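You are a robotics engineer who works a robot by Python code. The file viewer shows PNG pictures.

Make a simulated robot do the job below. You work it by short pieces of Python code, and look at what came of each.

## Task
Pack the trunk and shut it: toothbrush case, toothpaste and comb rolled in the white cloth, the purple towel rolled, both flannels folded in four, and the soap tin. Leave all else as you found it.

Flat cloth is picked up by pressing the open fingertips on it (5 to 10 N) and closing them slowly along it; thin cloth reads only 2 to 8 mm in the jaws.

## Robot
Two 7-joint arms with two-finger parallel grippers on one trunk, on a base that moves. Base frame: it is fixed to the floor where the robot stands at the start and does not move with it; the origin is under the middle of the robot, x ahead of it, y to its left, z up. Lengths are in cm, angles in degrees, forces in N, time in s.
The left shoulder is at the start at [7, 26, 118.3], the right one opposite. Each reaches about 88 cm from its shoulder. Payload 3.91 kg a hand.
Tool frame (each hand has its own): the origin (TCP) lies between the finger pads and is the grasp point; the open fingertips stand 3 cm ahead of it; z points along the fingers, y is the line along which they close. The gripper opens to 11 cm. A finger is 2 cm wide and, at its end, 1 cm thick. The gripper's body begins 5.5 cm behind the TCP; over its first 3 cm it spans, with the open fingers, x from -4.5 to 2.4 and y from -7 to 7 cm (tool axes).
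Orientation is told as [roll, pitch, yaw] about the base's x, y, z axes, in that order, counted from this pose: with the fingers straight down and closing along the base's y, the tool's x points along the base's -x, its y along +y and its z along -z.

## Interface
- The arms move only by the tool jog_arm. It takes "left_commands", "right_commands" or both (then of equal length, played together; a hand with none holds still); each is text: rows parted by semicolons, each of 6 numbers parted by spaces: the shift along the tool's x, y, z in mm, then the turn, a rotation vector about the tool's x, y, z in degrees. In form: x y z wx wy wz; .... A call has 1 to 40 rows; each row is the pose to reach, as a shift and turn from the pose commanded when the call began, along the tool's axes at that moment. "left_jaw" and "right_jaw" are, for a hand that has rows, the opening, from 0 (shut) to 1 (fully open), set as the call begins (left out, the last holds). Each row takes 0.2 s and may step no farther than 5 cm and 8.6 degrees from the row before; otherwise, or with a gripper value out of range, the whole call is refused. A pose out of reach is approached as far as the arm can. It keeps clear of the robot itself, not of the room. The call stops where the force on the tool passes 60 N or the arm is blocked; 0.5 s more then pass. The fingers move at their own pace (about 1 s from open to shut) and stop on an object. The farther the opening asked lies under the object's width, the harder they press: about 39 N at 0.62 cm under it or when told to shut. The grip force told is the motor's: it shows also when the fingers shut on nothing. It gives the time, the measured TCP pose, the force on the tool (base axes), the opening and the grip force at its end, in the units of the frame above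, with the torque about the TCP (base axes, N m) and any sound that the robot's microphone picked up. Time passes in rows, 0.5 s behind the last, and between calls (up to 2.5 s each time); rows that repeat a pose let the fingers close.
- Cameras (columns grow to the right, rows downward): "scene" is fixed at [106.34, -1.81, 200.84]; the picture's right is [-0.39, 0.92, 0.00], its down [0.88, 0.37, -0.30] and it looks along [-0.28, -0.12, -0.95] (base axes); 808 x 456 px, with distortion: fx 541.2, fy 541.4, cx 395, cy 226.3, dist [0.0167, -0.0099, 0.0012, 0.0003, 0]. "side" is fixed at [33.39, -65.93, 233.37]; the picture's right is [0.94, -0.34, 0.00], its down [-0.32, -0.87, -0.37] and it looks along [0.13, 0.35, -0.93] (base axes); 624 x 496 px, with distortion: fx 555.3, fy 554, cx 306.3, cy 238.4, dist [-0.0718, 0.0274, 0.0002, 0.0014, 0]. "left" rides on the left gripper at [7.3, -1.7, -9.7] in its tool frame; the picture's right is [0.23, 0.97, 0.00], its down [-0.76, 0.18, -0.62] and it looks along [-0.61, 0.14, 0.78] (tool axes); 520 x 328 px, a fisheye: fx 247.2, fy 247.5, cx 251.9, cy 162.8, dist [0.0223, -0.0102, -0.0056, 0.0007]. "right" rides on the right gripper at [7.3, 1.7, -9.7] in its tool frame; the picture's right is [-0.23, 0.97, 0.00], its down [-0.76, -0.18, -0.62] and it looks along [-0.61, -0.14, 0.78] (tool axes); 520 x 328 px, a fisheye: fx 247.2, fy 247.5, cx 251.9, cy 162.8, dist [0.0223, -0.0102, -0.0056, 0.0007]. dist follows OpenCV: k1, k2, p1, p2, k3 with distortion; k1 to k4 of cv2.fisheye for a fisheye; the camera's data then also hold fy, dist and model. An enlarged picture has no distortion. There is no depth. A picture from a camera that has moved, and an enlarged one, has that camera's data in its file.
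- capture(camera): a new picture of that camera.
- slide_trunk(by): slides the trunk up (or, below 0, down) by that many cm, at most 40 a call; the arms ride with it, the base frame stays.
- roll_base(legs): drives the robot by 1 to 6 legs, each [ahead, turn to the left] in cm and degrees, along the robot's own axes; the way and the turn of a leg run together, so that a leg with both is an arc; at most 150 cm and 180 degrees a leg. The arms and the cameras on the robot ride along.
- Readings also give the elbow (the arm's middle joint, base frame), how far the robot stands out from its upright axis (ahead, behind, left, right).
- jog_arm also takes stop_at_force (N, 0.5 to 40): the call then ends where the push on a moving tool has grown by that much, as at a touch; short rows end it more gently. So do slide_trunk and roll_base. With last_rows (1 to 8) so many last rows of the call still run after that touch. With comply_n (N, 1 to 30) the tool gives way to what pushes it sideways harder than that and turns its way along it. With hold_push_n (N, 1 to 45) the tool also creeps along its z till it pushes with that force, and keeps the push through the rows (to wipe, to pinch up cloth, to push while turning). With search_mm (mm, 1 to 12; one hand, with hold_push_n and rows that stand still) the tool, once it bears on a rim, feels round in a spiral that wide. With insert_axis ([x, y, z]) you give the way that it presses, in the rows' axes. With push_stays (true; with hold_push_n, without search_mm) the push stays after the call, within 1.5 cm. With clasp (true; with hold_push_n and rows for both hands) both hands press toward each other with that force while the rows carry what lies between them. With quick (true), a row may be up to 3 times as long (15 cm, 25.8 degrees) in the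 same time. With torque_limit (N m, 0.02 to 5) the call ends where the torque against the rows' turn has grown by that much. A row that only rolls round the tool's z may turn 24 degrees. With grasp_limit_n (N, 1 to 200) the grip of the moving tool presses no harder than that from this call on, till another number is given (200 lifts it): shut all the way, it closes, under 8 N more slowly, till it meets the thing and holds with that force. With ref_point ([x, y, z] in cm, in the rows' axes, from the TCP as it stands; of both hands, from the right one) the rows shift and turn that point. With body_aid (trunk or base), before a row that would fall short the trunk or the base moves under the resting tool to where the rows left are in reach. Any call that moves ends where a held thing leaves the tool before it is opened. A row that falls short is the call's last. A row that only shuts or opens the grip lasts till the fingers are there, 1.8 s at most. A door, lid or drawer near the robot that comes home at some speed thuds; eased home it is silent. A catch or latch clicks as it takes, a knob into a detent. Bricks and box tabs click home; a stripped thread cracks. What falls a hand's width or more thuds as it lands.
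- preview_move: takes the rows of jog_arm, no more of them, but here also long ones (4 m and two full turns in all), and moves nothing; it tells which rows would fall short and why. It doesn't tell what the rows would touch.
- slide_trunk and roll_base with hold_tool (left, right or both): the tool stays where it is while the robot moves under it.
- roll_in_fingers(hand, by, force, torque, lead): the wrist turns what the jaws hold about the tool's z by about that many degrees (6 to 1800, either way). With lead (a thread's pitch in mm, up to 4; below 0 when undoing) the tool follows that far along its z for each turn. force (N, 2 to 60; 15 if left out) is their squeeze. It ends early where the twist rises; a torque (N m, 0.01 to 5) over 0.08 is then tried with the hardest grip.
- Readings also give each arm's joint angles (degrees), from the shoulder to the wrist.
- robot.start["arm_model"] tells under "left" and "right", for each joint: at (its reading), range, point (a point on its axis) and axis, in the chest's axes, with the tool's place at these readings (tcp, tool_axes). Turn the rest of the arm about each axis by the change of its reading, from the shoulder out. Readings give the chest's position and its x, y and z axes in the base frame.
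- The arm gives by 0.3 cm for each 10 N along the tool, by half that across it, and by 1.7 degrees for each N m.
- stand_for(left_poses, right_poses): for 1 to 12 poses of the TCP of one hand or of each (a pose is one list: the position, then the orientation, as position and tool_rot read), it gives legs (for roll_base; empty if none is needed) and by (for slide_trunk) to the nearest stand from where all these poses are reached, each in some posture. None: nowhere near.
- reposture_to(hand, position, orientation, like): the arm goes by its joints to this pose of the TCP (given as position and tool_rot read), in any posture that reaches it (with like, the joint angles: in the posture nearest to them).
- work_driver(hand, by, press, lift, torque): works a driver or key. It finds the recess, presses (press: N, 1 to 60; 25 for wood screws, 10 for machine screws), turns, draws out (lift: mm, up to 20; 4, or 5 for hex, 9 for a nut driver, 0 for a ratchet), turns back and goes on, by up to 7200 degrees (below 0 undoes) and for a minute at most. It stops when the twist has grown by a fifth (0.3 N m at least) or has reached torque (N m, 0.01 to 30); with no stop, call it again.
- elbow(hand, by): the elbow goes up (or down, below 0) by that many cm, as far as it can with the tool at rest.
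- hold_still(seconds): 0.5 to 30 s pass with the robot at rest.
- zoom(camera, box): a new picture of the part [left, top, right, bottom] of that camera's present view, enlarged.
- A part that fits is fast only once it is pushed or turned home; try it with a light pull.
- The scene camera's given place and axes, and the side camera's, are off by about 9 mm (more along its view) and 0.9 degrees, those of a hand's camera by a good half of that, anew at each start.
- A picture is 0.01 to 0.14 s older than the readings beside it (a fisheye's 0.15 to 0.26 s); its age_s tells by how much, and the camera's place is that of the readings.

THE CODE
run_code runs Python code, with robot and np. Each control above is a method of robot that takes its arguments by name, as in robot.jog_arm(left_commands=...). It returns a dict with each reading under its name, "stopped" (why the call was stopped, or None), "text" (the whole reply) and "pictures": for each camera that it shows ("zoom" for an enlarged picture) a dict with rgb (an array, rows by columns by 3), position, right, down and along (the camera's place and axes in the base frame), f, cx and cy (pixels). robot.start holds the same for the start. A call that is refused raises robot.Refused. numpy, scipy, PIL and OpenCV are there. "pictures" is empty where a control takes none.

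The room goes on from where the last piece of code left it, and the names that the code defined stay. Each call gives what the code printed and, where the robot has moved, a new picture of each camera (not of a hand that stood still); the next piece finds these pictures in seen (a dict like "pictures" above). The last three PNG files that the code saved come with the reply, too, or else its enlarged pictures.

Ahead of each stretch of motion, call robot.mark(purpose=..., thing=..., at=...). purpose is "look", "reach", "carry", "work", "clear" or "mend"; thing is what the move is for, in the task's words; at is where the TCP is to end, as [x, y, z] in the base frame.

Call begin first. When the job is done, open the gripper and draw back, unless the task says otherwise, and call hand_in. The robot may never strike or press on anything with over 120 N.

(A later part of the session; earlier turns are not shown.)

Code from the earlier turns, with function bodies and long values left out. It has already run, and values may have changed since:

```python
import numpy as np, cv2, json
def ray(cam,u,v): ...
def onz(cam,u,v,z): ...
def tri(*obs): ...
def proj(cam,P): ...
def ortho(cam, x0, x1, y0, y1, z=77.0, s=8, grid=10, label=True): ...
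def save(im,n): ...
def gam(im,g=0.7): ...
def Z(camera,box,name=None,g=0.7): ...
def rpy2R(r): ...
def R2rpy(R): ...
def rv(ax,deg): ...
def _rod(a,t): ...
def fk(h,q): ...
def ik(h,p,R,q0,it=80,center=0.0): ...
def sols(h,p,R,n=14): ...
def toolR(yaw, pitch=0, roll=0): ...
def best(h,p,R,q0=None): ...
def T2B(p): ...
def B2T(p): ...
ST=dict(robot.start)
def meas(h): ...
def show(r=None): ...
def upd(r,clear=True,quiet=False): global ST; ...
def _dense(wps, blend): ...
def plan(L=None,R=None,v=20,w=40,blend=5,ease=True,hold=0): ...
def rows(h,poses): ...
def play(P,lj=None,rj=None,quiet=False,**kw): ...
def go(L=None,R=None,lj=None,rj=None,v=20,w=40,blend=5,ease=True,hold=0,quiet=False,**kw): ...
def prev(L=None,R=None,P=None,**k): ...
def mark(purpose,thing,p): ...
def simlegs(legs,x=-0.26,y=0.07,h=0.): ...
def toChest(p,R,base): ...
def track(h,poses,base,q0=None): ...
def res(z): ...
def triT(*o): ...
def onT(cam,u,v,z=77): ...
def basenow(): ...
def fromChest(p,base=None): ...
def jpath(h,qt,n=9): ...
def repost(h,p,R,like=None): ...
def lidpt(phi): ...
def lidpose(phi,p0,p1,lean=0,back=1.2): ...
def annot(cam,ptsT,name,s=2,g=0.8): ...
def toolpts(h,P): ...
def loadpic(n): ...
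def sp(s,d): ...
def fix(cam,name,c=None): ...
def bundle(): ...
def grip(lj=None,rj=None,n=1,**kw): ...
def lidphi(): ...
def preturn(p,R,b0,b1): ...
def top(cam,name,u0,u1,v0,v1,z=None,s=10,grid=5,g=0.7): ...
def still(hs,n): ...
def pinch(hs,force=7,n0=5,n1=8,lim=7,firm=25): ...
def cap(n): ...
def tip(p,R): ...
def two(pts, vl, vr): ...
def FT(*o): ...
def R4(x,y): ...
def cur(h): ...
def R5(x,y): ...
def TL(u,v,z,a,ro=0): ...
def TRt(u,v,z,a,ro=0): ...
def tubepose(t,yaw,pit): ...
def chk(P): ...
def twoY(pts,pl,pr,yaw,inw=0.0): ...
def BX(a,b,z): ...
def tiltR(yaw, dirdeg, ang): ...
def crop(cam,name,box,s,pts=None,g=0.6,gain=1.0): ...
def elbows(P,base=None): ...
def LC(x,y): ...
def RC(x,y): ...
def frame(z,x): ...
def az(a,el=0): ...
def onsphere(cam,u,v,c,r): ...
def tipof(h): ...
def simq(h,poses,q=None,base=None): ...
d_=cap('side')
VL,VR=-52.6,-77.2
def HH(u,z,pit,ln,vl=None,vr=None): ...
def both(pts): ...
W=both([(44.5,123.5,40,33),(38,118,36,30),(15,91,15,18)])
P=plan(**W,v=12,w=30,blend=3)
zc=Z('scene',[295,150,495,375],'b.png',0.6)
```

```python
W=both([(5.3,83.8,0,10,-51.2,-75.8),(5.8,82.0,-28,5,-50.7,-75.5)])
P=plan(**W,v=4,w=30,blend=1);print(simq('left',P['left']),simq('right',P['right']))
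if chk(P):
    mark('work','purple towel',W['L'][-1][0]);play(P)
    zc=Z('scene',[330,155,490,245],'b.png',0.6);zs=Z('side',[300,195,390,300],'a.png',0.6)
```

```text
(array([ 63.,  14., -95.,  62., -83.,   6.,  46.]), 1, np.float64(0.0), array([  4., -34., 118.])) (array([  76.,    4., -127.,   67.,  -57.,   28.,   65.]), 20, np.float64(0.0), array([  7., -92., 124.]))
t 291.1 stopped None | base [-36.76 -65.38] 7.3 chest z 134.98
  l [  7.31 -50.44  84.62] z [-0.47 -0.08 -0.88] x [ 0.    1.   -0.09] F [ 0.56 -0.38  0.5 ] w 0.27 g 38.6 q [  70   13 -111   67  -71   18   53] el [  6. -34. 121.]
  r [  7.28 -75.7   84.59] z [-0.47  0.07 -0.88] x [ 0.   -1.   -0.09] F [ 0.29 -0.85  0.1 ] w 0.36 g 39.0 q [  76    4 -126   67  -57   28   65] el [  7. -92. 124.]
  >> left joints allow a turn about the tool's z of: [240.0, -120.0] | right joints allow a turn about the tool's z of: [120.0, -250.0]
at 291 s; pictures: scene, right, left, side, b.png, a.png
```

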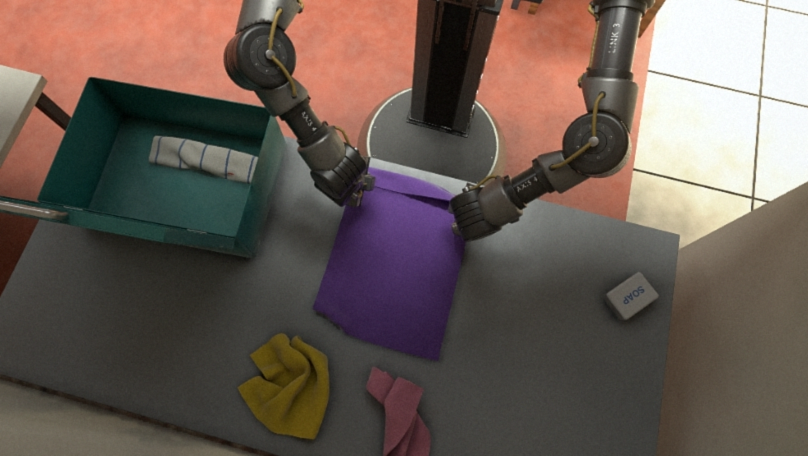

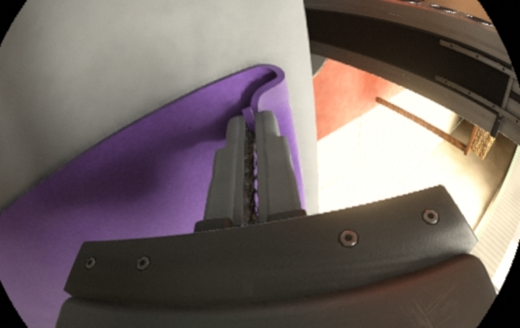

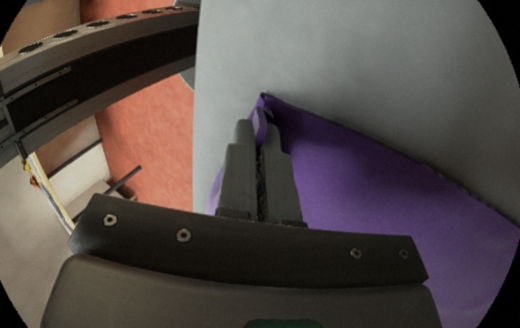

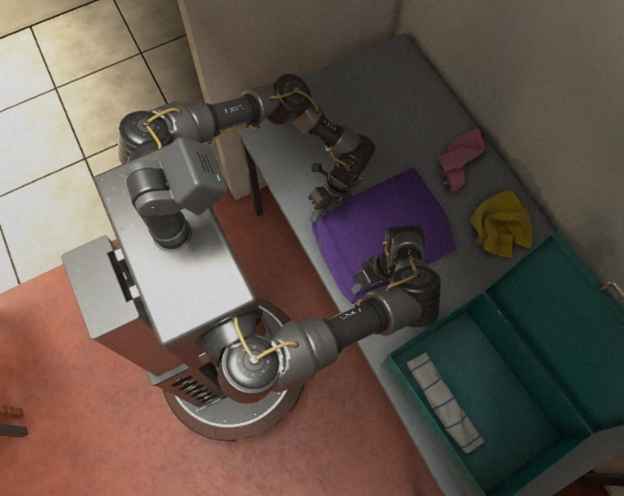

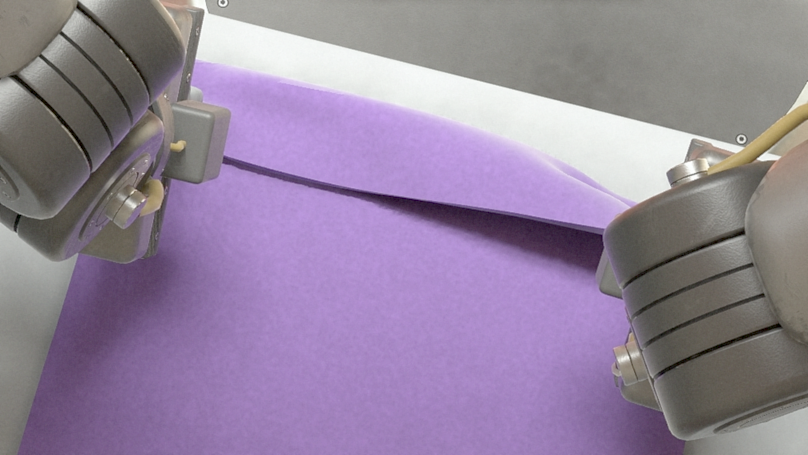

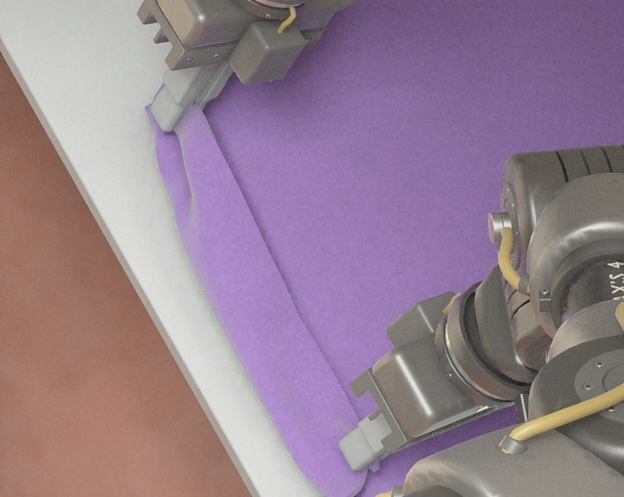

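```python
W=both([(7.2,82.0,-26,5,-50.7,-75.5),(9.3,82.6,-20,4,-50.9,-75.3),(7,87.5,5,2,-53.5,-73.3),(4.5,87,20,0,-54.2,-72.5)])
P=plan(**W,v=5,w=35,blend=1)
if chk(P):
    mark('clear','purple towel',W['L'][-1][0]);play(P,lj=3,rj=3)
    save(np.vstack([top(cap(n),n,-2,16,-82,-44,z=81,s=22,g=0.6) for n in('scene','side')]),'a.png')
```

```text
t 294.4 stopped None | base [-36.76 -65.38] 7.3 chest z 134.99
  l [  3.46 -54.27  89.81] z [ 0.34 -0.   -0.94] x [-0.  1. -0.] F [-0.21 -0.07  0.3 ] w 2.96 g 0.0 q [  76    9 -121  117  -73  -46  110] el [  7. -36. 125.]
  r [  3.46 -72.56  89.86] z [ 0.34  0.   -0.94] x [ 0.   -1.   -0.01] F [ 0.36 -0.35 -0.2 ] w 2.96 g 0.0 q [  81   -1 -127  113  -67  -40  115] el [  8. -88. 127.]
  >> left joints allow a turn about the tool's z of: [290.0, -60.0] | right joints allow a turn about the tool's z of: [60.0, -290.0]
at 294 s; pictures: scene, right, left, side, a.png
```

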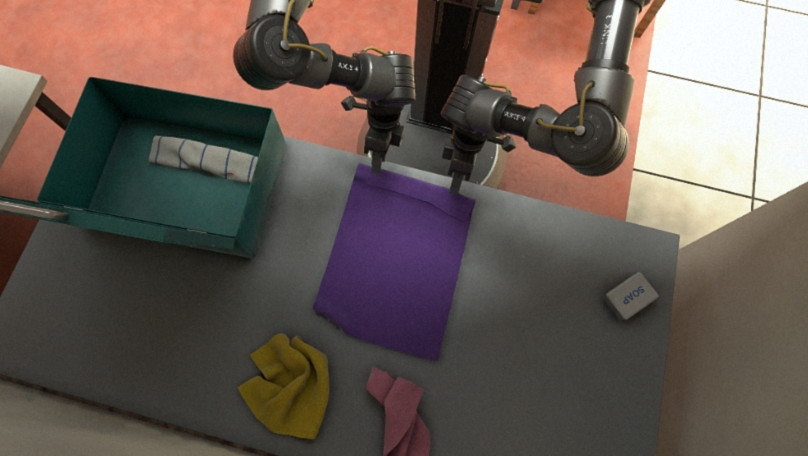

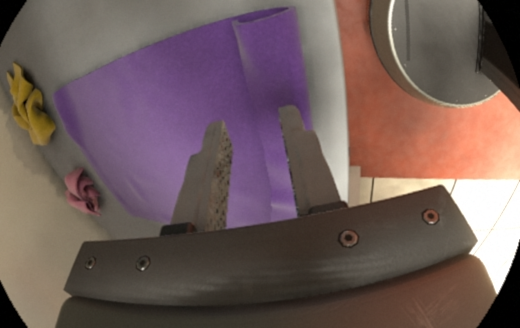

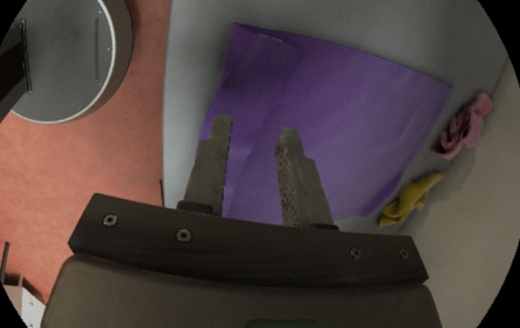

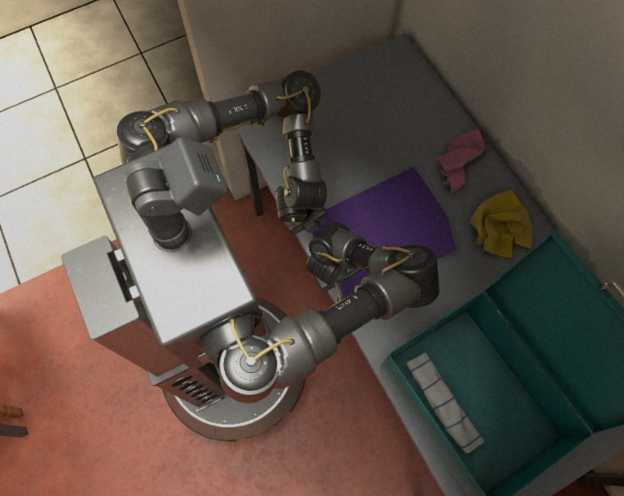

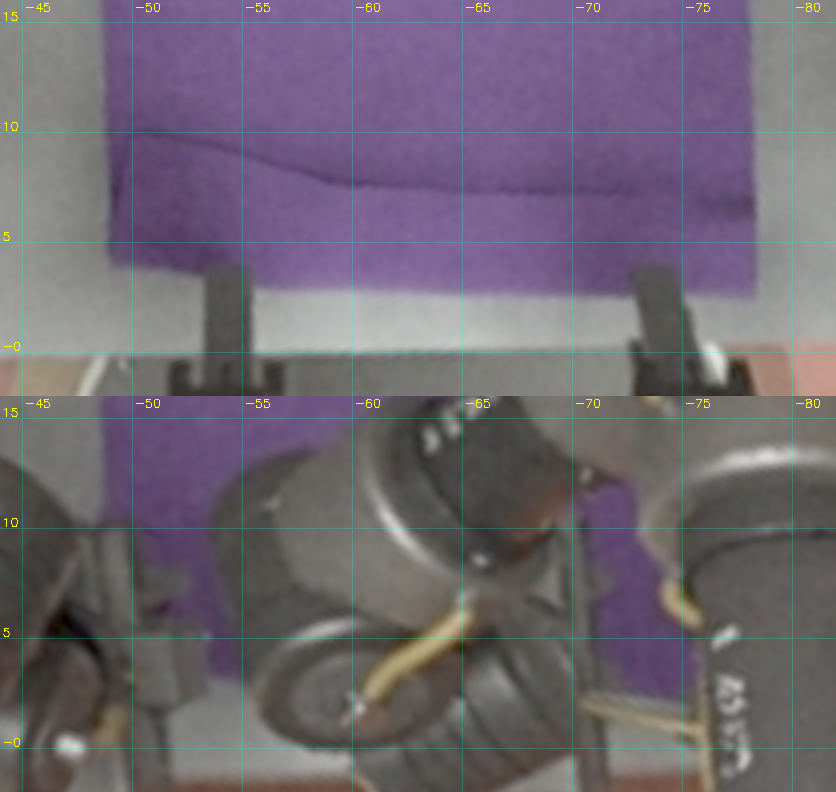

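```python
VL,VR=-55.0,-71.7
def H2(ul,ur,z,pit,ln=0,zr=None):
    return tip([ul,VL,z],toolR(-90,pit,-ln)),tip([ur,VR,z if zr is None else zr],toolR(90,pit,ln))
def both2(pts):
    W=[H2(*p) for p in pts];return dict(L=[w[0] for w in W],R=[w[1] for w in W])
mark('reach','purple towel',[6,VL,83.5])
P=plan(**both2([(5.8,4.9,83.5,5),(6.0,4.95,80.5,0)]),v=6,w=30,blend=1.5)
if chk(P):
    play(P,lj=7.1,rj=5.9,quiet=True)
    mark('work','purple towel',[6,VL,83.5])
    r=grip(lj=1.3,rj=1.3,n=8,grasp_limit_n=7)
    zc=Z('scene',[335,150,495,240],'b.png',0.6)
```

```text
t 302.0 stopped None | base [-36.76 -65.38] 7.3 chest z 135.1
  l [  6.01 -54.96  83.47] z [ 0.  0. -1.] x [0. 1. 0.] F [ 0.31 -0.75  0.5 ] w 1.6 g 3.9 q [  71   12 -116   93  -60  -20   80] el [  6. -35. 122.]
  r [  4.98 -71.68  83.47] z [ 0.   -0.01 -1.  ] x [-0.   -1.    0.01] F [-0.11 -0.09  0.3 ] w 1.63 g 4.1 q [  75    2 -125   91  -55  -15   89] el [  7. -90. 124.]
  >> left joints allow a turn about the tool's z of: [260.0, -100.0] | right joints allow a turn about the tool's z of: [100.0, -270.0]
at 302 s; pictures: scene, right, left, side, b.png
```

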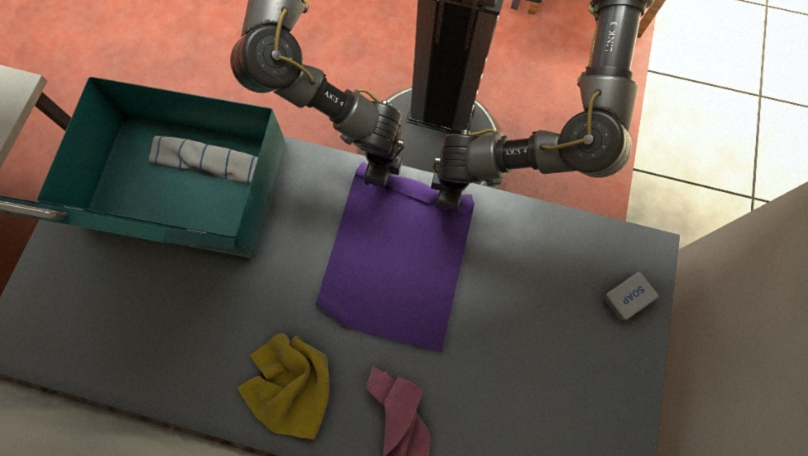

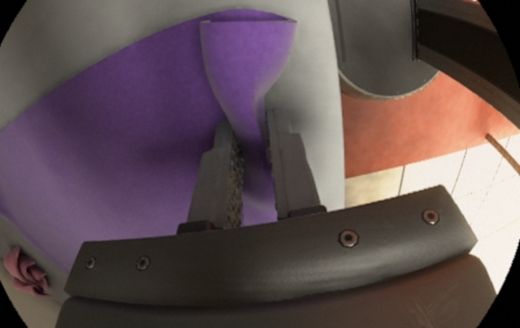

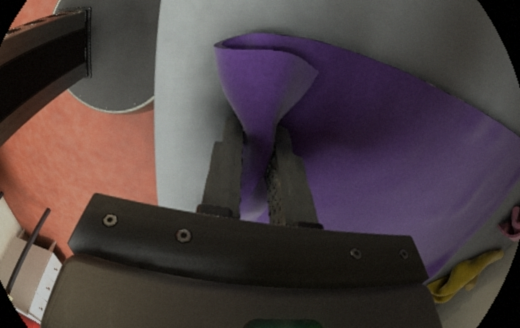

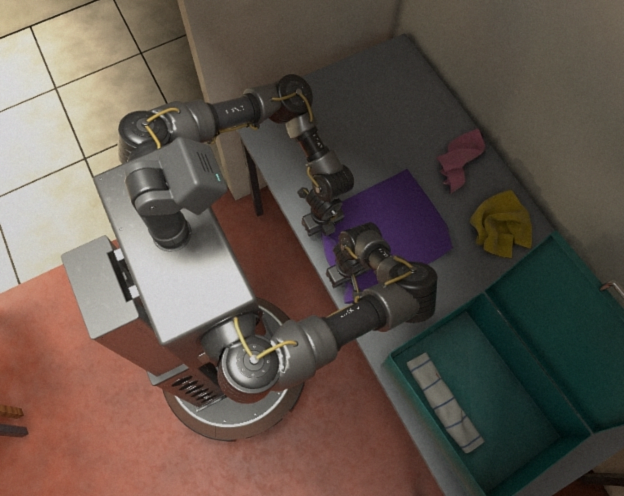

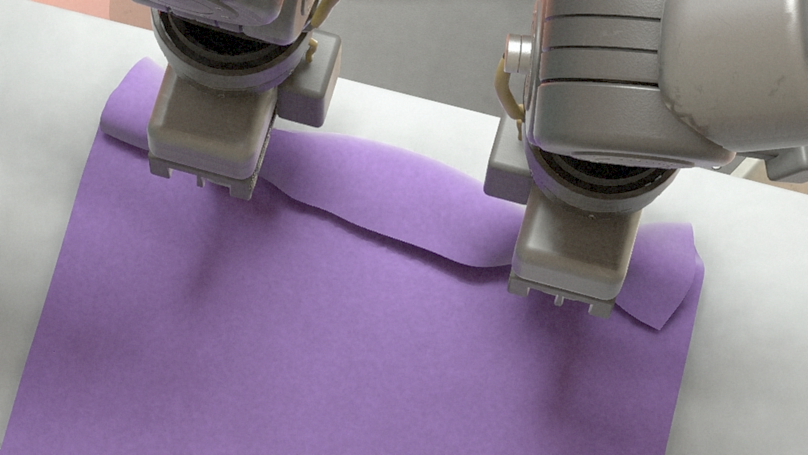

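```python
import inspect
print(cur('left'),cur('right'))
s=cap('scene'); d=cap('side'); l=cap('left'); r=cap('right')
save(top(s,'scene',-5,72,-100,-30,80.3,10,1.0),'a.png')
from PIL import Image
save(np.hstack([l['rgb'],r['rgb']]),'b.png')
```

```text
(array([  6.01, -54.96,  83.47]), array([[ 0.,  1.,  0.],
       [ 1., -0.,  0.],
       [ 0.,  0., -1.]])) (array([  4.98, -71.68,  83.47]), array([[-0.  , -1.  ,  0.  ],
       [-1.  ,  0.  , -0.01],
       [ 0.01, -0.  , -1.  ]]))
at 302 s; pictures: a.png, b.png
```

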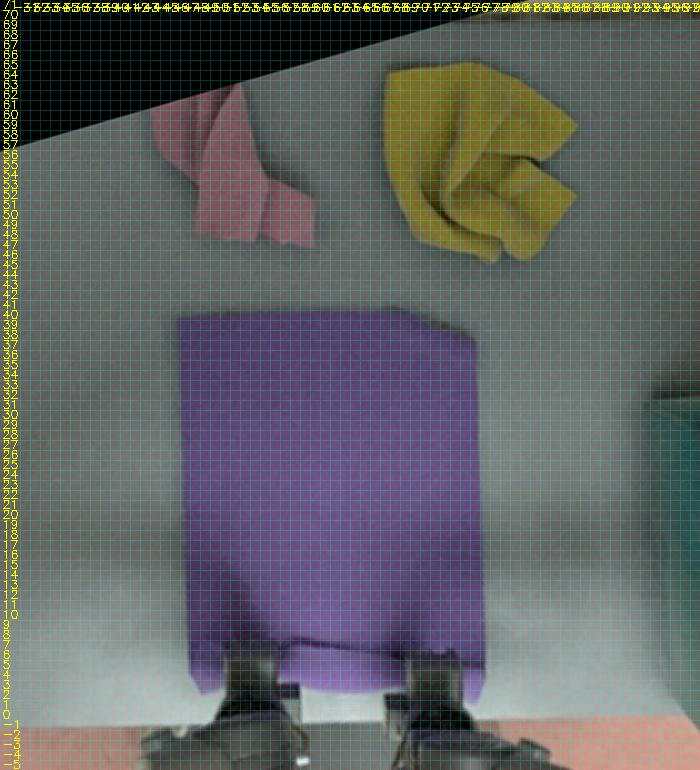

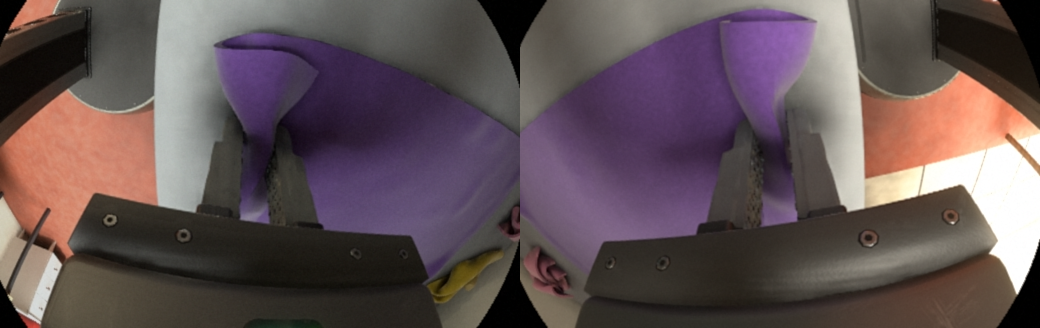

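```python
print(H2(6,5,81,0))
print(H2(6,5,81,-30,5))
print(both2([(6,5,81,0),(7,6,82,-10)]))
print({k:(v if k not in('pictures','text') else None) for k,v in ST.items()} if isinstance(ST,dict) else ST)
d=cap('side')
save(top(d,'side',-5,45,-90,-35,80.3,14,5),'a.png')
save(np.hstack([np.array(crop(l,'left',(160,0,400,230),3)),np.array(crop(r,'right',(120,0,360,230),3))]),'b.png')
```

```text
((array([  6., -55.,  84.]), array([[-0.,  1.,  0.],
       [ 1.,  0.,  0.],
       [ 0.,  0., -1.]])), (array([  5. , -71.7,  84. ]), array([[-0., -1.,  0.],
       [-1.,  0.,  0.],
       [ 0.,  0., -1.]])))
((array([  7.5 , -54.77,  83.59]), array([[-0.  ,  0.87, -0.5 ],
       [ 1.  , -0.04, -0.08],
       [-0.09, -0.5 , -0.86]])), (array([  6.5 , -71.93,  83.59]), array([[-0.  , -0.87, -0.5 ],
       [-1.  , -0.04,  0.08],
       [-0.09,  0.5 , -0.86]])))
{'L': [(array([  6., -55.,  84.]), array([[-0.,  1.,  0.],
       [ 1.,  0.,  0.],
       [ 0.,  0., -1.]])), (array([  7.52, -55.  ,  84.95]), array([[-0.  ,  0.98, -0.17],
       [ 1.  ,  0.  ,  0.  ],
       [ 0.  , -0.17, -0.98]]))], 'R': [(array([  5. , -71.7,  84. ]), array([[-0., -1.,  0.],
       [-1.,  0.,  0.],
       [ 0.,  0., -1.]])), (array([  6.52, -71.7 ,  84.95]), array([[-0.  , -0.98, -0.17],
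       [-1.  ,  0.  ,  0.  ],
       [ 0.  ,  0.17, -0.98]]))]}
{'stopped': None, 'text': None, 'time': 302.0, 'left_position': [59.63, -7.61, 83.47], 'left_tool_rot': [0.2, 0.1, -82.5], 'left_force': [0.4, -0.7, 0.5], 'left_mean force': [0.49, -0.28, 0.61], 'left_torque': [0.05, 0.06, 0.0], 'left_grip_width': 1.6, 'left_finger_force': 3.9, 'left_joint angles': [71.1, 11.9, -116.4, 92.6, -60.4, -20.0, 79.9], 'left_elbow': [56.9, 12.6, 121.6], 'right_position': [60.79, -24.32, 83.47], 'right_tool_rot': [-0.2, 0.3, 97.3], 'right_force': [-0.1, -0.1, 0.3], 'right_mean force': [0.07, -0.12, 0.54], 'right_torque': [0.03, 0.03, -0.01], 'right_grip_width': 1.63, 'right_finger_force': 4.1, 'right_joint angles': [75.4, 2.1, -125.2, 90.8, -54.8, -15.3, 88.7], 'right_elbow': [65.2, -42.7, 123.8], "left joints allow a turn about the tool's z of": [260.0, -100.0], "right joints allow a turn about the tool's z of": [100.0, -270.0], 'trunk travel left (down, up)': [-86.0, 8.0], 'robot x, y, heading': [18.59, -23.52, 7.3], 'stands out': [50.0, 28.0, 38.0, 33.0], 'chest position': [19.12, -23.64, 135.1], 'chest axes': [[0.9916, 0.1294, -0.0001], [-0.1294, 0.9916, 0.0], [0.0001, 0.0, 1.0]], 'pictures': None}
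at 302 s; pictures: a.png, b.png
```

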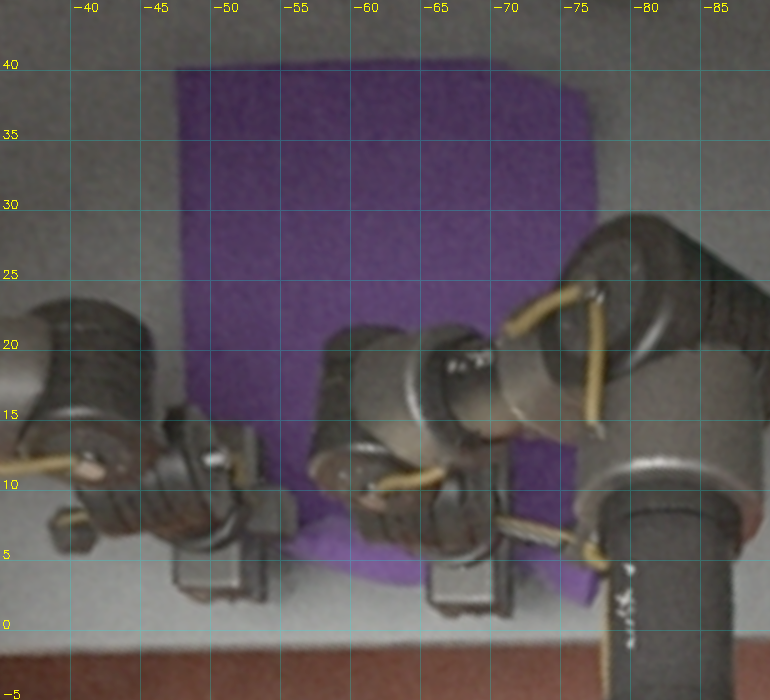

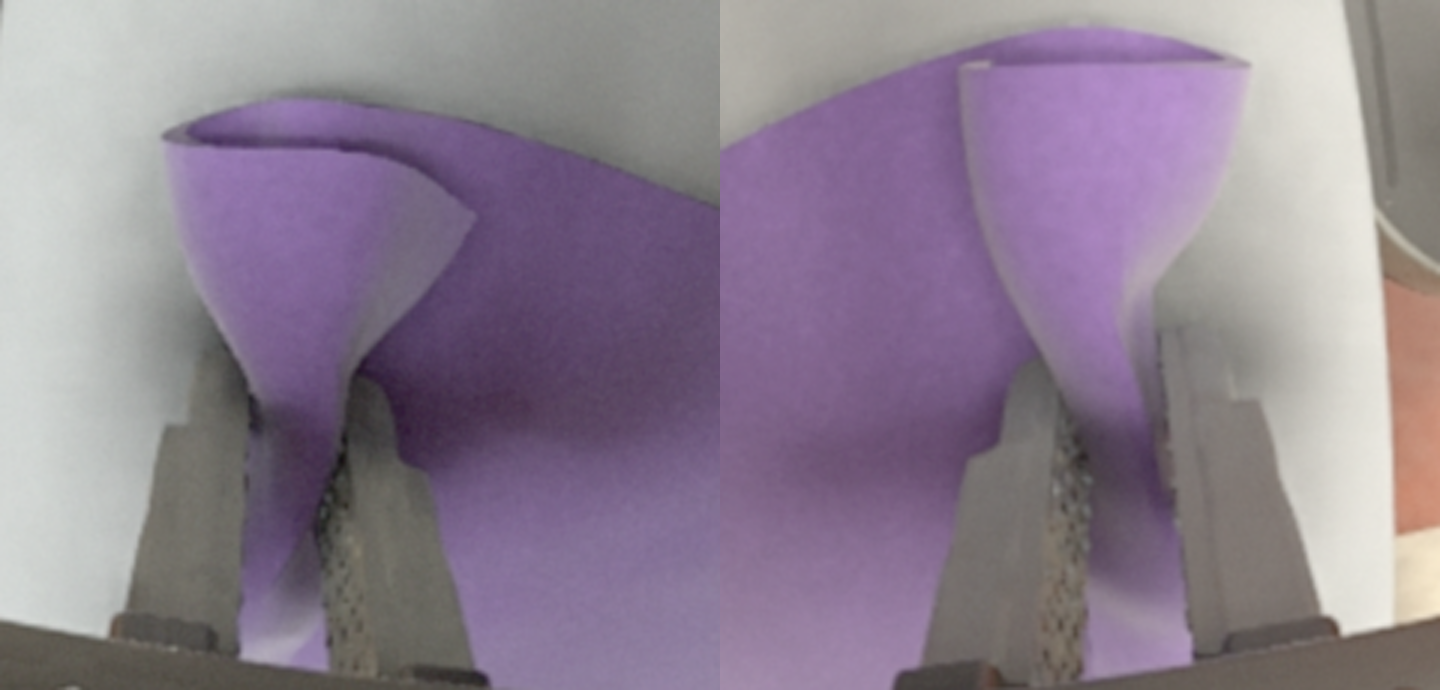

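```python
mark('work','purple towel',(9.5,-63.3,87))
r=grip(0,0,2,grasp_limit_n=18)
W=both2([(7.0,6.3,83.0,-15),(8.6,8.2,84.6,-33)])
P=plan(**W,v=8,w=30)
print(chk(P))
r=play(P)
s=cap('scene'); l=cap('left'); rr=cap('right')
save(top(s,'scene',-5,45,-90,-35,80.3,14,5),'a.png')
save(np.hstack([np.array(crop(l,'left',(140,0,380,230),3)),np.array(crop(rr,'right',(140,0,380,230),3))]),'b.png')
```

```text
t 303.1 stopped None | base [-36.76 -65.38] 7.3 chest z 135.1
  l [  6.03 -54.99  83.5 ] z [ 0.  0. -1.] x [0. 1. 0.] F [ 0.34 -0.45  0.7 ] w 1.25 g 14.9 q [  71   12 -116   92  -60  -20   80] el [  6. -35. 122.]
  r [  4.96 -71.67  83.49] z [ 0. -0. -1.] x [-0. -1.  0.] F [-0.32 -0.16  0.7 ] w 1.27 g 17.3 q [  75    2 -125   91  -55  -15   89] el [  7. -90. 124.]
  >> left joints allow a turn about the tool's z of: [260.0, -100.0] | right joints allow a turn about the tool's z of: [100.0, -270.0]
True
t 305.2 stopped None | base [-36.76 -65.38] 7.3 chest z 134.97
  l [ 10.18 -55.    87.08] z [-0.55  0.01 -0.84] x [0.   1.   0.01] F [ 0.23 -0.53 -0.4 ] w 1.1 g 14.8 q [  74   -4 -126   46  -75   38   50] el [  6. -45. 123.]
  r [  9.84 -71.73  87.04] z [-0.54 -0.   -0.84] x [-0. -1.  0.] F [ 0.19 -0.83 -0.4 ] w 0.78 g 17.2 q [  76  -11 -134   45  -66   46   59] el [  6. -82. 124.]
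  >> left joints allow a turn about the tool's z of: [240.0, -130.0] | right joints allow a turn about the tool's z of: [20.0, -240.0]
at 305 s; pictures: scene, right, left, side, a.png, b.png
```

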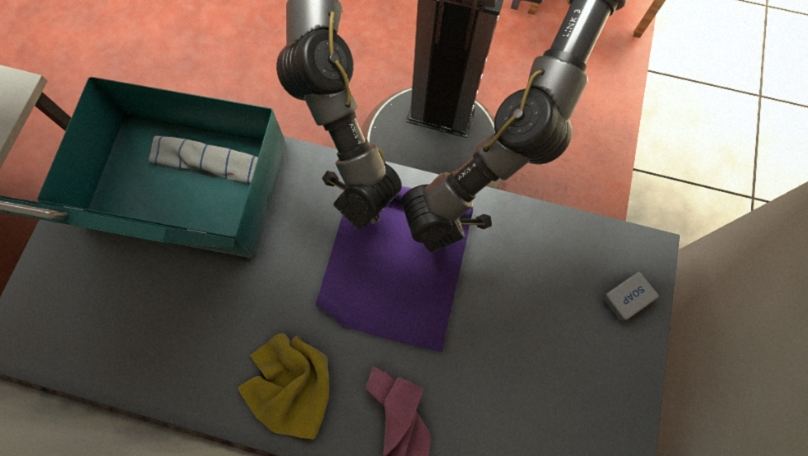

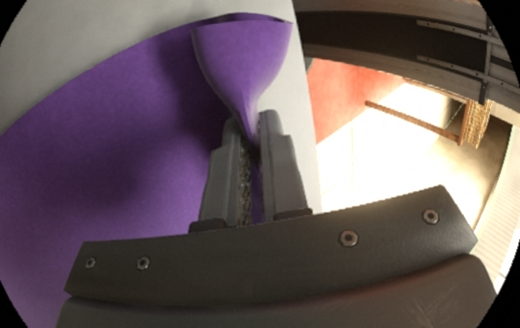

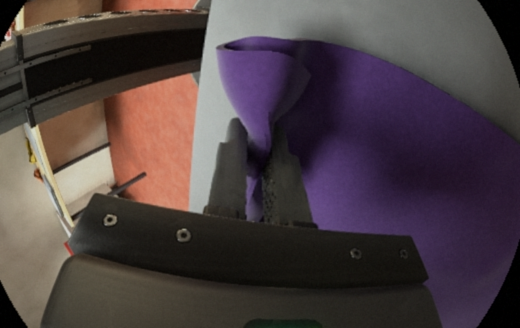

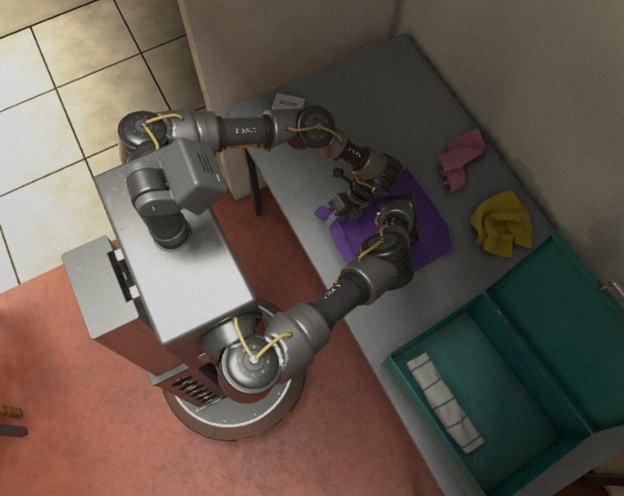

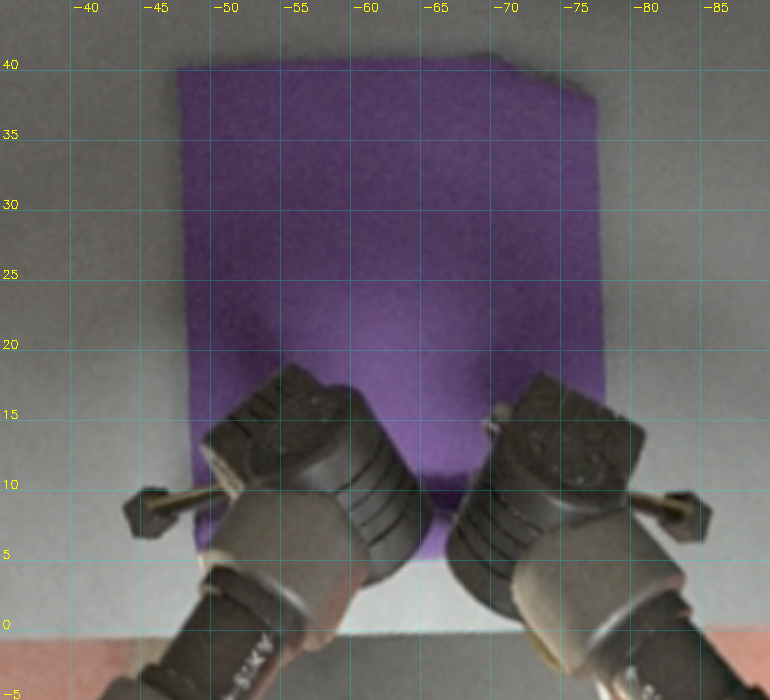

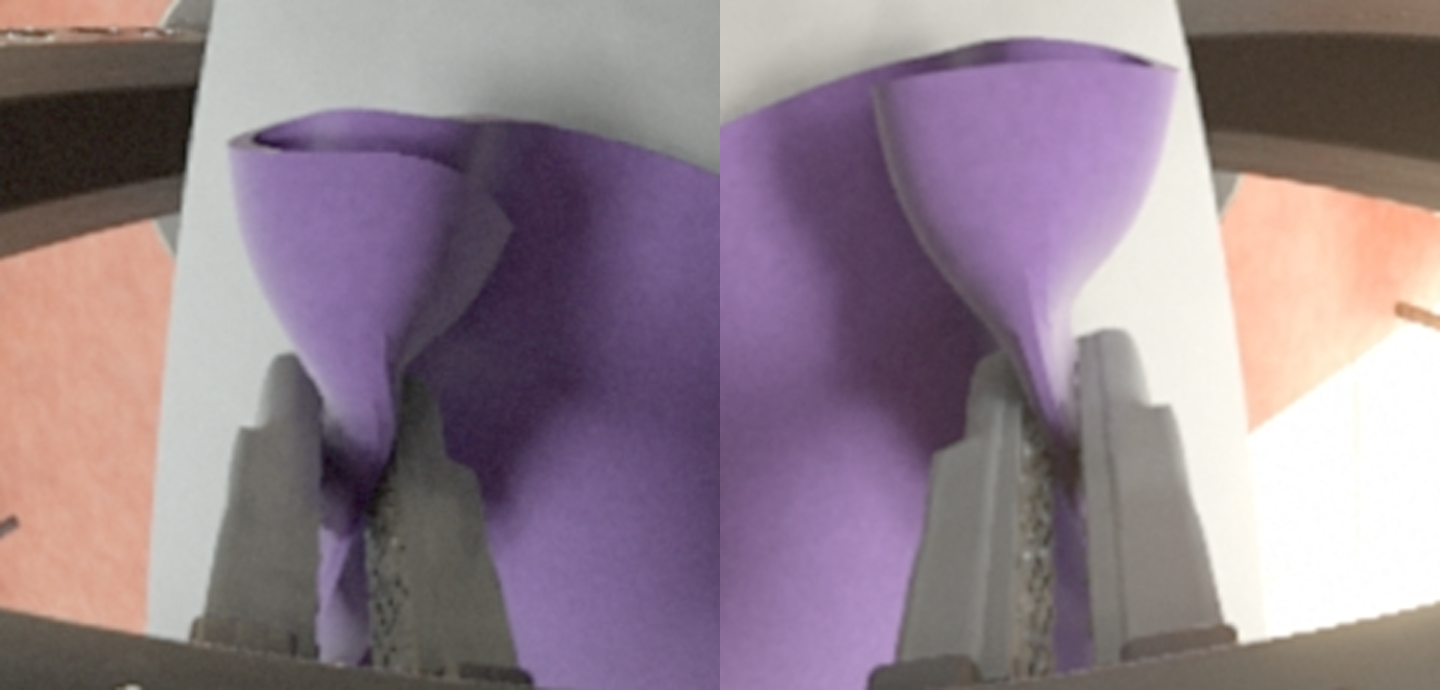

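```python
z1=Z('side',[295,170,405,280],'a.png')
z2=Z('scene',[330,160,490,260],'b.png')
```

```text
at 305 s; pictures: a.png, b.png
```

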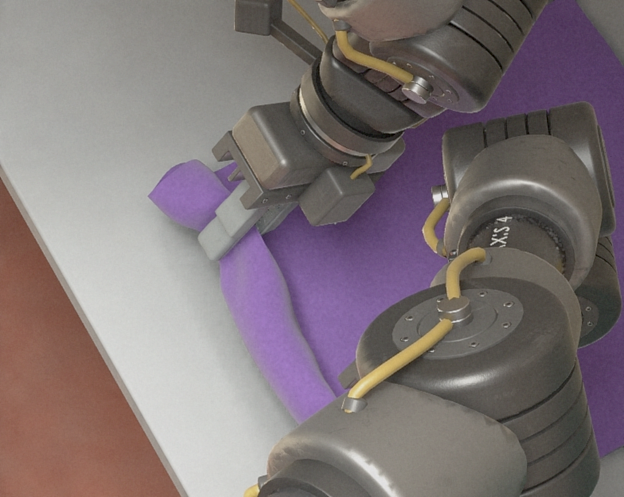

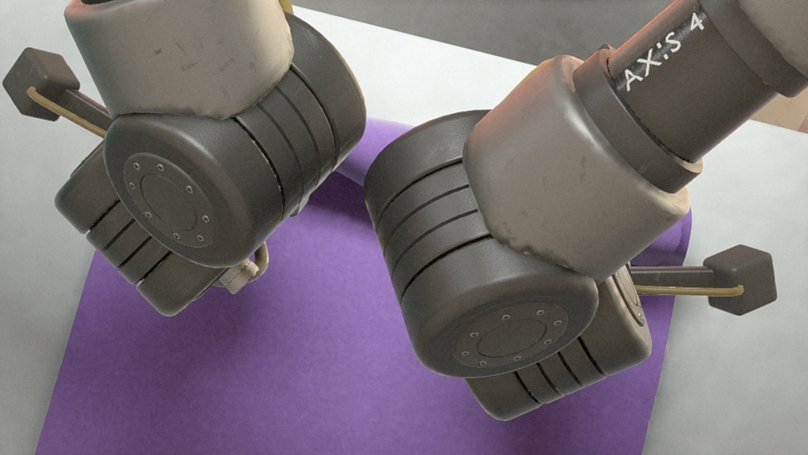

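```python
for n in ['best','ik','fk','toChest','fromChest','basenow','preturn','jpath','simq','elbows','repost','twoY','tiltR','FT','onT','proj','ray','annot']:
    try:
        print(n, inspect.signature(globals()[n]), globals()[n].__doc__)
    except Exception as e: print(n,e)
am=robot.start['arm_model']
for h in ('left','right'):
    a=am[h]
    print(h, a.keys() if isinstance(a,dict) else type(a))
    js=a['joints'] if 'joints' in a else None
    if js:
        for j in js: print(j)
print(basenow())
import dis
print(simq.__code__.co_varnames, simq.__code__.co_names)
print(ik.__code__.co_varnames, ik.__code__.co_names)
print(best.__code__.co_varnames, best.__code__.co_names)
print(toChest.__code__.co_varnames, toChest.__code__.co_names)
```

```text
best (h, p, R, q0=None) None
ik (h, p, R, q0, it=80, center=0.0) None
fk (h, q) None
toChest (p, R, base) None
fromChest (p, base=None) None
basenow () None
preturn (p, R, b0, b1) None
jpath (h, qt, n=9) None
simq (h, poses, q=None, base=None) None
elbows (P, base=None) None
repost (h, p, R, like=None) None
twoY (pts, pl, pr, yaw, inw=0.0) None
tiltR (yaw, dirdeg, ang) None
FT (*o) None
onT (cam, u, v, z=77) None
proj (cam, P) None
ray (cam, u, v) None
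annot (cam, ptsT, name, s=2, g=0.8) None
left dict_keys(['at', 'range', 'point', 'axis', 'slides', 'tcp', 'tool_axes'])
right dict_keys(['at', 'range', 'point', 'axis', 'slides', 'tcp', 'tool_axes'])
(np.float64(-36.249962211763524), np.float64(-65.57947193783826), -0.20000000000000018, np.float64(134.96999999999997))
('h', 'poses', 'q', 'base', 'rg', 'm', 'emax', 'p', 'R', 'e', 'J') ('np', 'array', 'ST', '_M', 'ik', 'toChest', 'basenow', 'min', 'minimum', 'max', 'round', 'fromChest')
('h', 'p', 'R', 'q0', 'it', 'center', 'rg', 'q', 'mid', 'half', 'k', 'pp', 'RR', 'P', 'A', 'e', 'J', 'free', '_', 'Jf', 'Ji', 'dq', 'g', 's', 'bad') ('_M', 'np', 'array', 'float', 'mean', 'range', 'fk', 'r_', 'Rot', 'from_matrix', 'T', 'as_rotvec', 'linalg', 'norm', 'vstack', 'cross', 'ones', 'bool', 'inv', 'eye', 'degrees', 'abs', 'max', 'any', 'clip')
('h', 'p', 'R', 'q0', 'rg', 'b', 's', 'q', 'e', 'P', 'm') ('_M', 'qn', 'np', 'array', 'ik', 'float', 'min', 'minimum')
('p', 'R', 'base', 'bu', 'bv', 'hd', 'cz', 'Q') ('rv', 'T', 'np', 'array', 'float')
at 305 s; pictures: none, as the robot has not moved
```

```python
print(am['left']['range'], am['right']['range'])
qL=np.array(ST['left_joint angles']); qR=np.array(ST['right_joint angles'])
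def trial(x,cz,p0,p1,ln=0,z=83,n=12,h='right',q=None):
    b=(-36.25,-63.4,0,cz)
    poses=[]
    for p in np.linspace(p0,p1,n):
        LR=H2(-36.25+x,-36.25+x,z,p,ln)
        poses.append(LR[0] if h=='left' else LR[1])
    return simq(h,poses,q=(qL if h=='left' else qR) if q is None else q,base=b)
print(trial(45,135,-33,-60))
for cz in (120,128,135,142):
    for x in (30,35,40,45):
        out=[]
        for p1 in (-45,-55,-65,-75):
            t=trial(x,cz,-33,p1)
            out.append(t[:3] if False else t)
        print(cz,x,[ (o[1],o[2]) for o in out])
```

```text
[[-66.0, 170.0], [-23.0, 147.0], [-147.0, 147.0], [2.0, 144.0], [-84.0, 84.0], [-115.0, 115.0], [-172.0, 172.0]] [[-66.0, 170.0], [-23.0, 147.0], [-147.0, 147.0], [2.0, 144.0], [-84.0, 84.0], [-115.0, 115.0], [-172.0, 172.0]]
(array([  73.,   -9., -145.,   42.,  -55.,   73.,   64.]), 2, np.float64(7.55), array([  5., -82., 122.]))
120 30 [(8, np.float64(0.01)), (5, np.float64(0.0)), (0, np.float64(0.0)), (1, np.float64(0.01))]
120 35 [(5, np.float64(0.02)), (0, np.float64(0.0)), (1, np.float64(0.02)), (0, np.float64(3.14))]
120 40 [(2, np.float64(0.02)), (0, np.float64(0.01)), (0, np.float64(3.61)), (0, np.float64(4.86))]
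120 45 [(2, np.float64(0.02)), (2, np.float64(2.93)), (3, np.float64(5.6)), (0, np.float64(8.2))]
128 30 [(11, np.float64(0.01)), (7, np.float64(0.0)), (3, np.float64(0.02)), (2, np.float64(2.31))]
128 35 [(8, np.float64(0.02)), (4, np.float64(0.01)), (1, np.float64(1.76)), (0, np.float64(4.47))]
128 40 [(7, np.float64(0.02)), (5, np.float64(1.78)), (0, np.float64(4.26)), (6, np.float64(7.38))]
128 45 [(3, np.float64(1.74)), (2, np.float64(4.56)), (1, np.float64(6.68)), (2, np.float64(9.56))]
135 30 [(14, np.float64(0.02)), (9, np.float64(0.02)), (8, np.float64(1.63)), (1, np.float64(4.73))]
135 35 [(12, np.float64(0.02)), (1, np.float64(0.58)), (1, np.float64(3.87)), (2, np.float64(6.74))]
135 40 [(3, np.float64(0.31)), (0, np.float64(3.73)), (0, np.float64(6.68)), (1, np.float64(8.82))]
135 45 [(3, np.float64(3.84)), (4, np.float64(6.63)), (1, np.float64(8.8)), (1, np.float64(11.41))]
142 30 [(17, np.float64(0.02)), (1, np.float64(0.92)), (0, np.float64(4.34)), (3, np.float64(6.9))]
142 35 [(1, np.float64(0.01)), (1, np.float64(4.11)), (2, np.float64(6.48)), (3, np.float64(9.57))]
142 40 [(0, np.float64(3.25)), (1, np.float64(6.46)), (5, np.float64(8.59)), (2, np.float64(10.94))]
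142 45 [(1, np.float64(6.15)), (1, np.float64(7.98)), (1, np.float64(10.83)), (1, np.float64(12.77))]
at 305 s; pictures: none, as the robot has not moved
```

```python
import time
def rng(x,cz,ln,h='right',z=82):
    b=(-36.25,-63.35,0,cz)
    i=0 if h=='left' else 1
    q=(qL if h=='left' else qR).copy()
    # walk from the present pose to (x, pitch -10)
    q=simq(h,[H2(-36.25+xx,-36.25+xx,z,p,ln)[i] for xx,p in zip(np.linspace(45,x,6),np.linspace(-33,-10,6))],q=q,base=b)[0]
    res=[]
    for sg in (-1,1):
        qq=q.copy(); last=None
        for p in np.arange(-10,sg*85,sg*5):
            o=simq(h,[H2(-36.25+x,-36.25+x,z,p,ln)[i]],q=qq,base=b)
            if o[2]>0.3: break
            qq=o[0]; last=p
        res.append(last)
    return res
t0=time.time()
for ln in (0,12):
  for cz in (112,118,124,130):
    print(ln,cz,[(x,)+tuple(int(a) if a is not None else None for a in rng(x,cz,ln)) for x in (28,32,36,40,44,48)], round(time.time()-t0))
```

```text
0 112 [(28, -80, 0), (32, -75, 10), (36, -65, 20), (40, -55, 35), (44, -50, 40), (48, -40, 45)] 0
0 118 [(28, -80, 5), (32, -70, 20), (36, -60, 25), (40, -55, 35), (44, -45, 40), (48, -40, 45)] 0
0 124 [(28, -75, 15), (32, -65, 20), (36, -60, 30), (40, -50, 35), (44, -45, 40), (48, -35, 45)] 1
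0 130 [(28, -70, 15), (32, -60, 25), (36, -55, 30), (40, -45, 35), (44, -40, 40), (48, -30, 45)] 1
12 112 [(28, -80, -10), (32, -80, 0), (36, -70, 15), (40, -60, 30), (44, -50, 40), (48, -45, 45)] 1
12 118 [(28, -80, 0), (32, -70, 10), (36, -65, 25), (40, -60, 30), (44, -50, 40), (48, -45, 45)] 1
12 124 [(28, -75, 15), (32, -70, 20), (36, -60, 25), (40, -55, 35), (44, -50, 40), (48, -40, 45)] 1
12 130 [(28, -70, 20), (32, -65, 25), (36, -55, 30), (40, -50, 35), (44, -45, 70), (48, -35, 80)] 1
at 305 s; pictures: none, as the robot has not moved
```

```python
mark('work','purple towel',(10.5,-63.3,86.5))
r=robot.roll_base(legs=[[6.5,0]],hold_tool='both'); upd(r)
r=robot.slide_trunk(by=-12,hold_tool='both'); upd(r)
print(basenow())
for pit in (-50,-55,-60):
    P=plan(**both2([(8.6,8.4,84.2,pit,5)]),v=8,w=30); print(pit,chk(P), simq('left',[H2(8.6,8.4,84.2,pit,5)[0]])[:3], simq('right',[H2(8.6,8.4,84.2,pit,5)[1]])[:3])
```

```text
t 307.7 stopped None | base [-29.42 -65.45] 7.4 chest z 135.04
  l [ 10.24 -54.99  87.06] z [-0.55  0.01 -0.84] x [0.   1.   0.01] F [ 0.23 -0.53  0.1 ] w 1.1 g 14.9 q [  73    6 -116   71  -72   23   65] el [ 13. -39. 123.]
  r [  9.86 -71.73  87.03] z [-0.55  0.   -0.84] x [ 0. -1. -0.] F [-0.07 -0.5  -0.1 ] w 0.78 g 16.6 q [  76   -1 -123   70  -65   29   72] el [ 13. -88. 124.]
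t 310.1 stopped None | base [-29.42 -65.45] 7.4 chest z 123.08
  l [ 10.27 -55.01  87.15] z [-0.55  0.01 -0.84] x [0.   1.   0.01] F [ 0.67 -0.29  0.2 ] w 1.1 g 14.7 q [  84   12 -107   89  -80   26   76] el [ 15. -35. 118.]
  r [  9.83 -71.72  87.15] z [-0.55  0.   -0.84] x [ 0. -1. -0.] F [ 0.26 -0.34 -0.1 ] w 0.78 g 16.5 q [  87    5 -113   87  -71   31   82] el [ 15. -92. 120.]
(np.float64(-29.73428114390167), np.float64(-65.57994300741206), -0.09999999999999964, np.float64(123.07999999999998))
-50 True (array([  83.,    4., -119.,   68.,  -82.,   51.,   54.]), 2, np.float64(0.02)) (array([  85.,   -3., -124.,   66.,  -75.,   56.,   59.]), 9, np.float64(0.0))
-55 True (array([  83.,   -2., -130.,   60.,  -84.,   63.,   44.]), 0, np.float64(0.01)) (array([  84.,   -9., -134.,   58.,  -76.,   69.,   51.]), 8, np.float64(0.01))
-60 True (array([  83.,   -5., -137.,   57.,  -83.,   71.,   41.]), 1, np.float64(0.86)) (array([  82.,  -12., -140.,   52.,  -82.,   77.,   43.]), 2, np.float64(1.11))
at 310 s; pictures: scene, side
```

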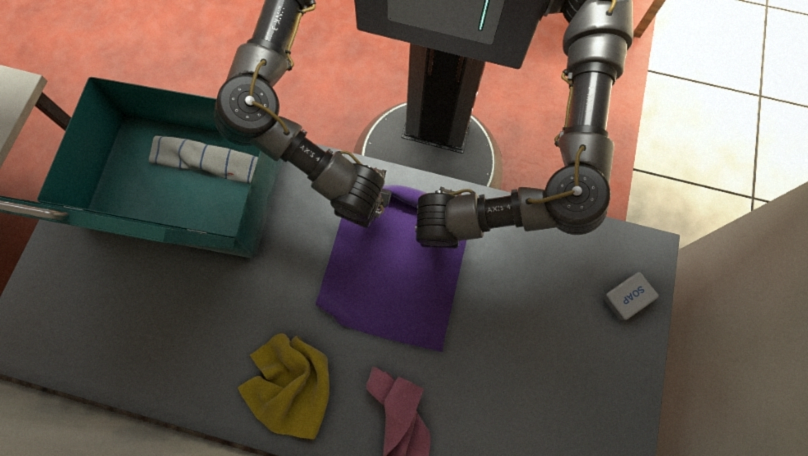

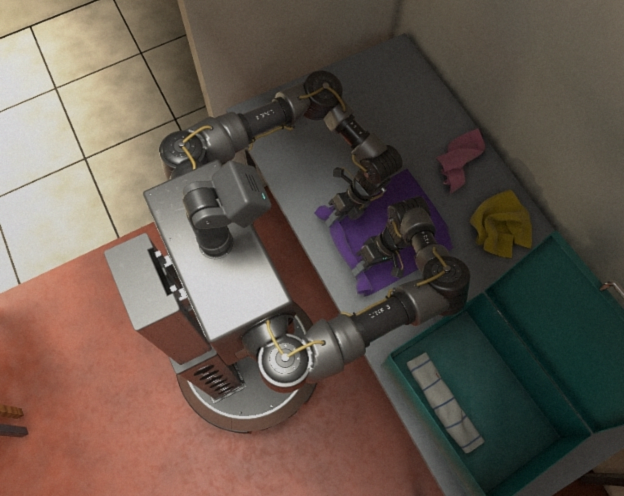

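```python
mark('work','purple towel',(11.5,-63.3,84.8))
P=plan(**both2([(8.5,8.2,84.0,-48,5),(9.0,8.8,82.8,-53,5)]),v=8,w=30); print(chk(P))
r=play(P)
def look(u0=-5,u1=45):
    global s,l,rr,d
    s=cap('scene'); l=cap('left'); rr=cap('right')
    save(np.hstack([np.array(crop(l,'left',(130,0,390,230),3)),np.array(crop(rr,'right',(130,0,390,230),3))]),'b.png')
look()
z1=Z('side',[295,180,425,310],'a.png')
```

```text
True
t 311.7 stopped None | base [-29.42 -65.45] 7.4 chest z 123.04
  l [ 11.37 -54.8   84.55] z [-0.8  -0.06 -0.6 ] x [-0.    1.   -0.09] F [ 0.43 -0.56 -0.1 ] w 0.87 g 16.4 q [  84   -2 -133   64  -73   63   53] el [ 15. -43. 117.]
  r [ 11.18 -71.81  84.49] z [-0.8   0.05 -0.6 ] x [ 0.   -1.   -0.08] F [ 0.25 -0.44 -0.5 ] w 0.74 g 14.9 q [  84   -8 -136   60  -69   67   58] el [ 14. -84. 117.]
  >> left joints allow a turn about the tool's z of: [240.0, -120.0] | right joints allow a turn about the tool's z of: [120.0, -250.0]
at 312 s; pictures: scene, right, left, side, b.png, a.png
```

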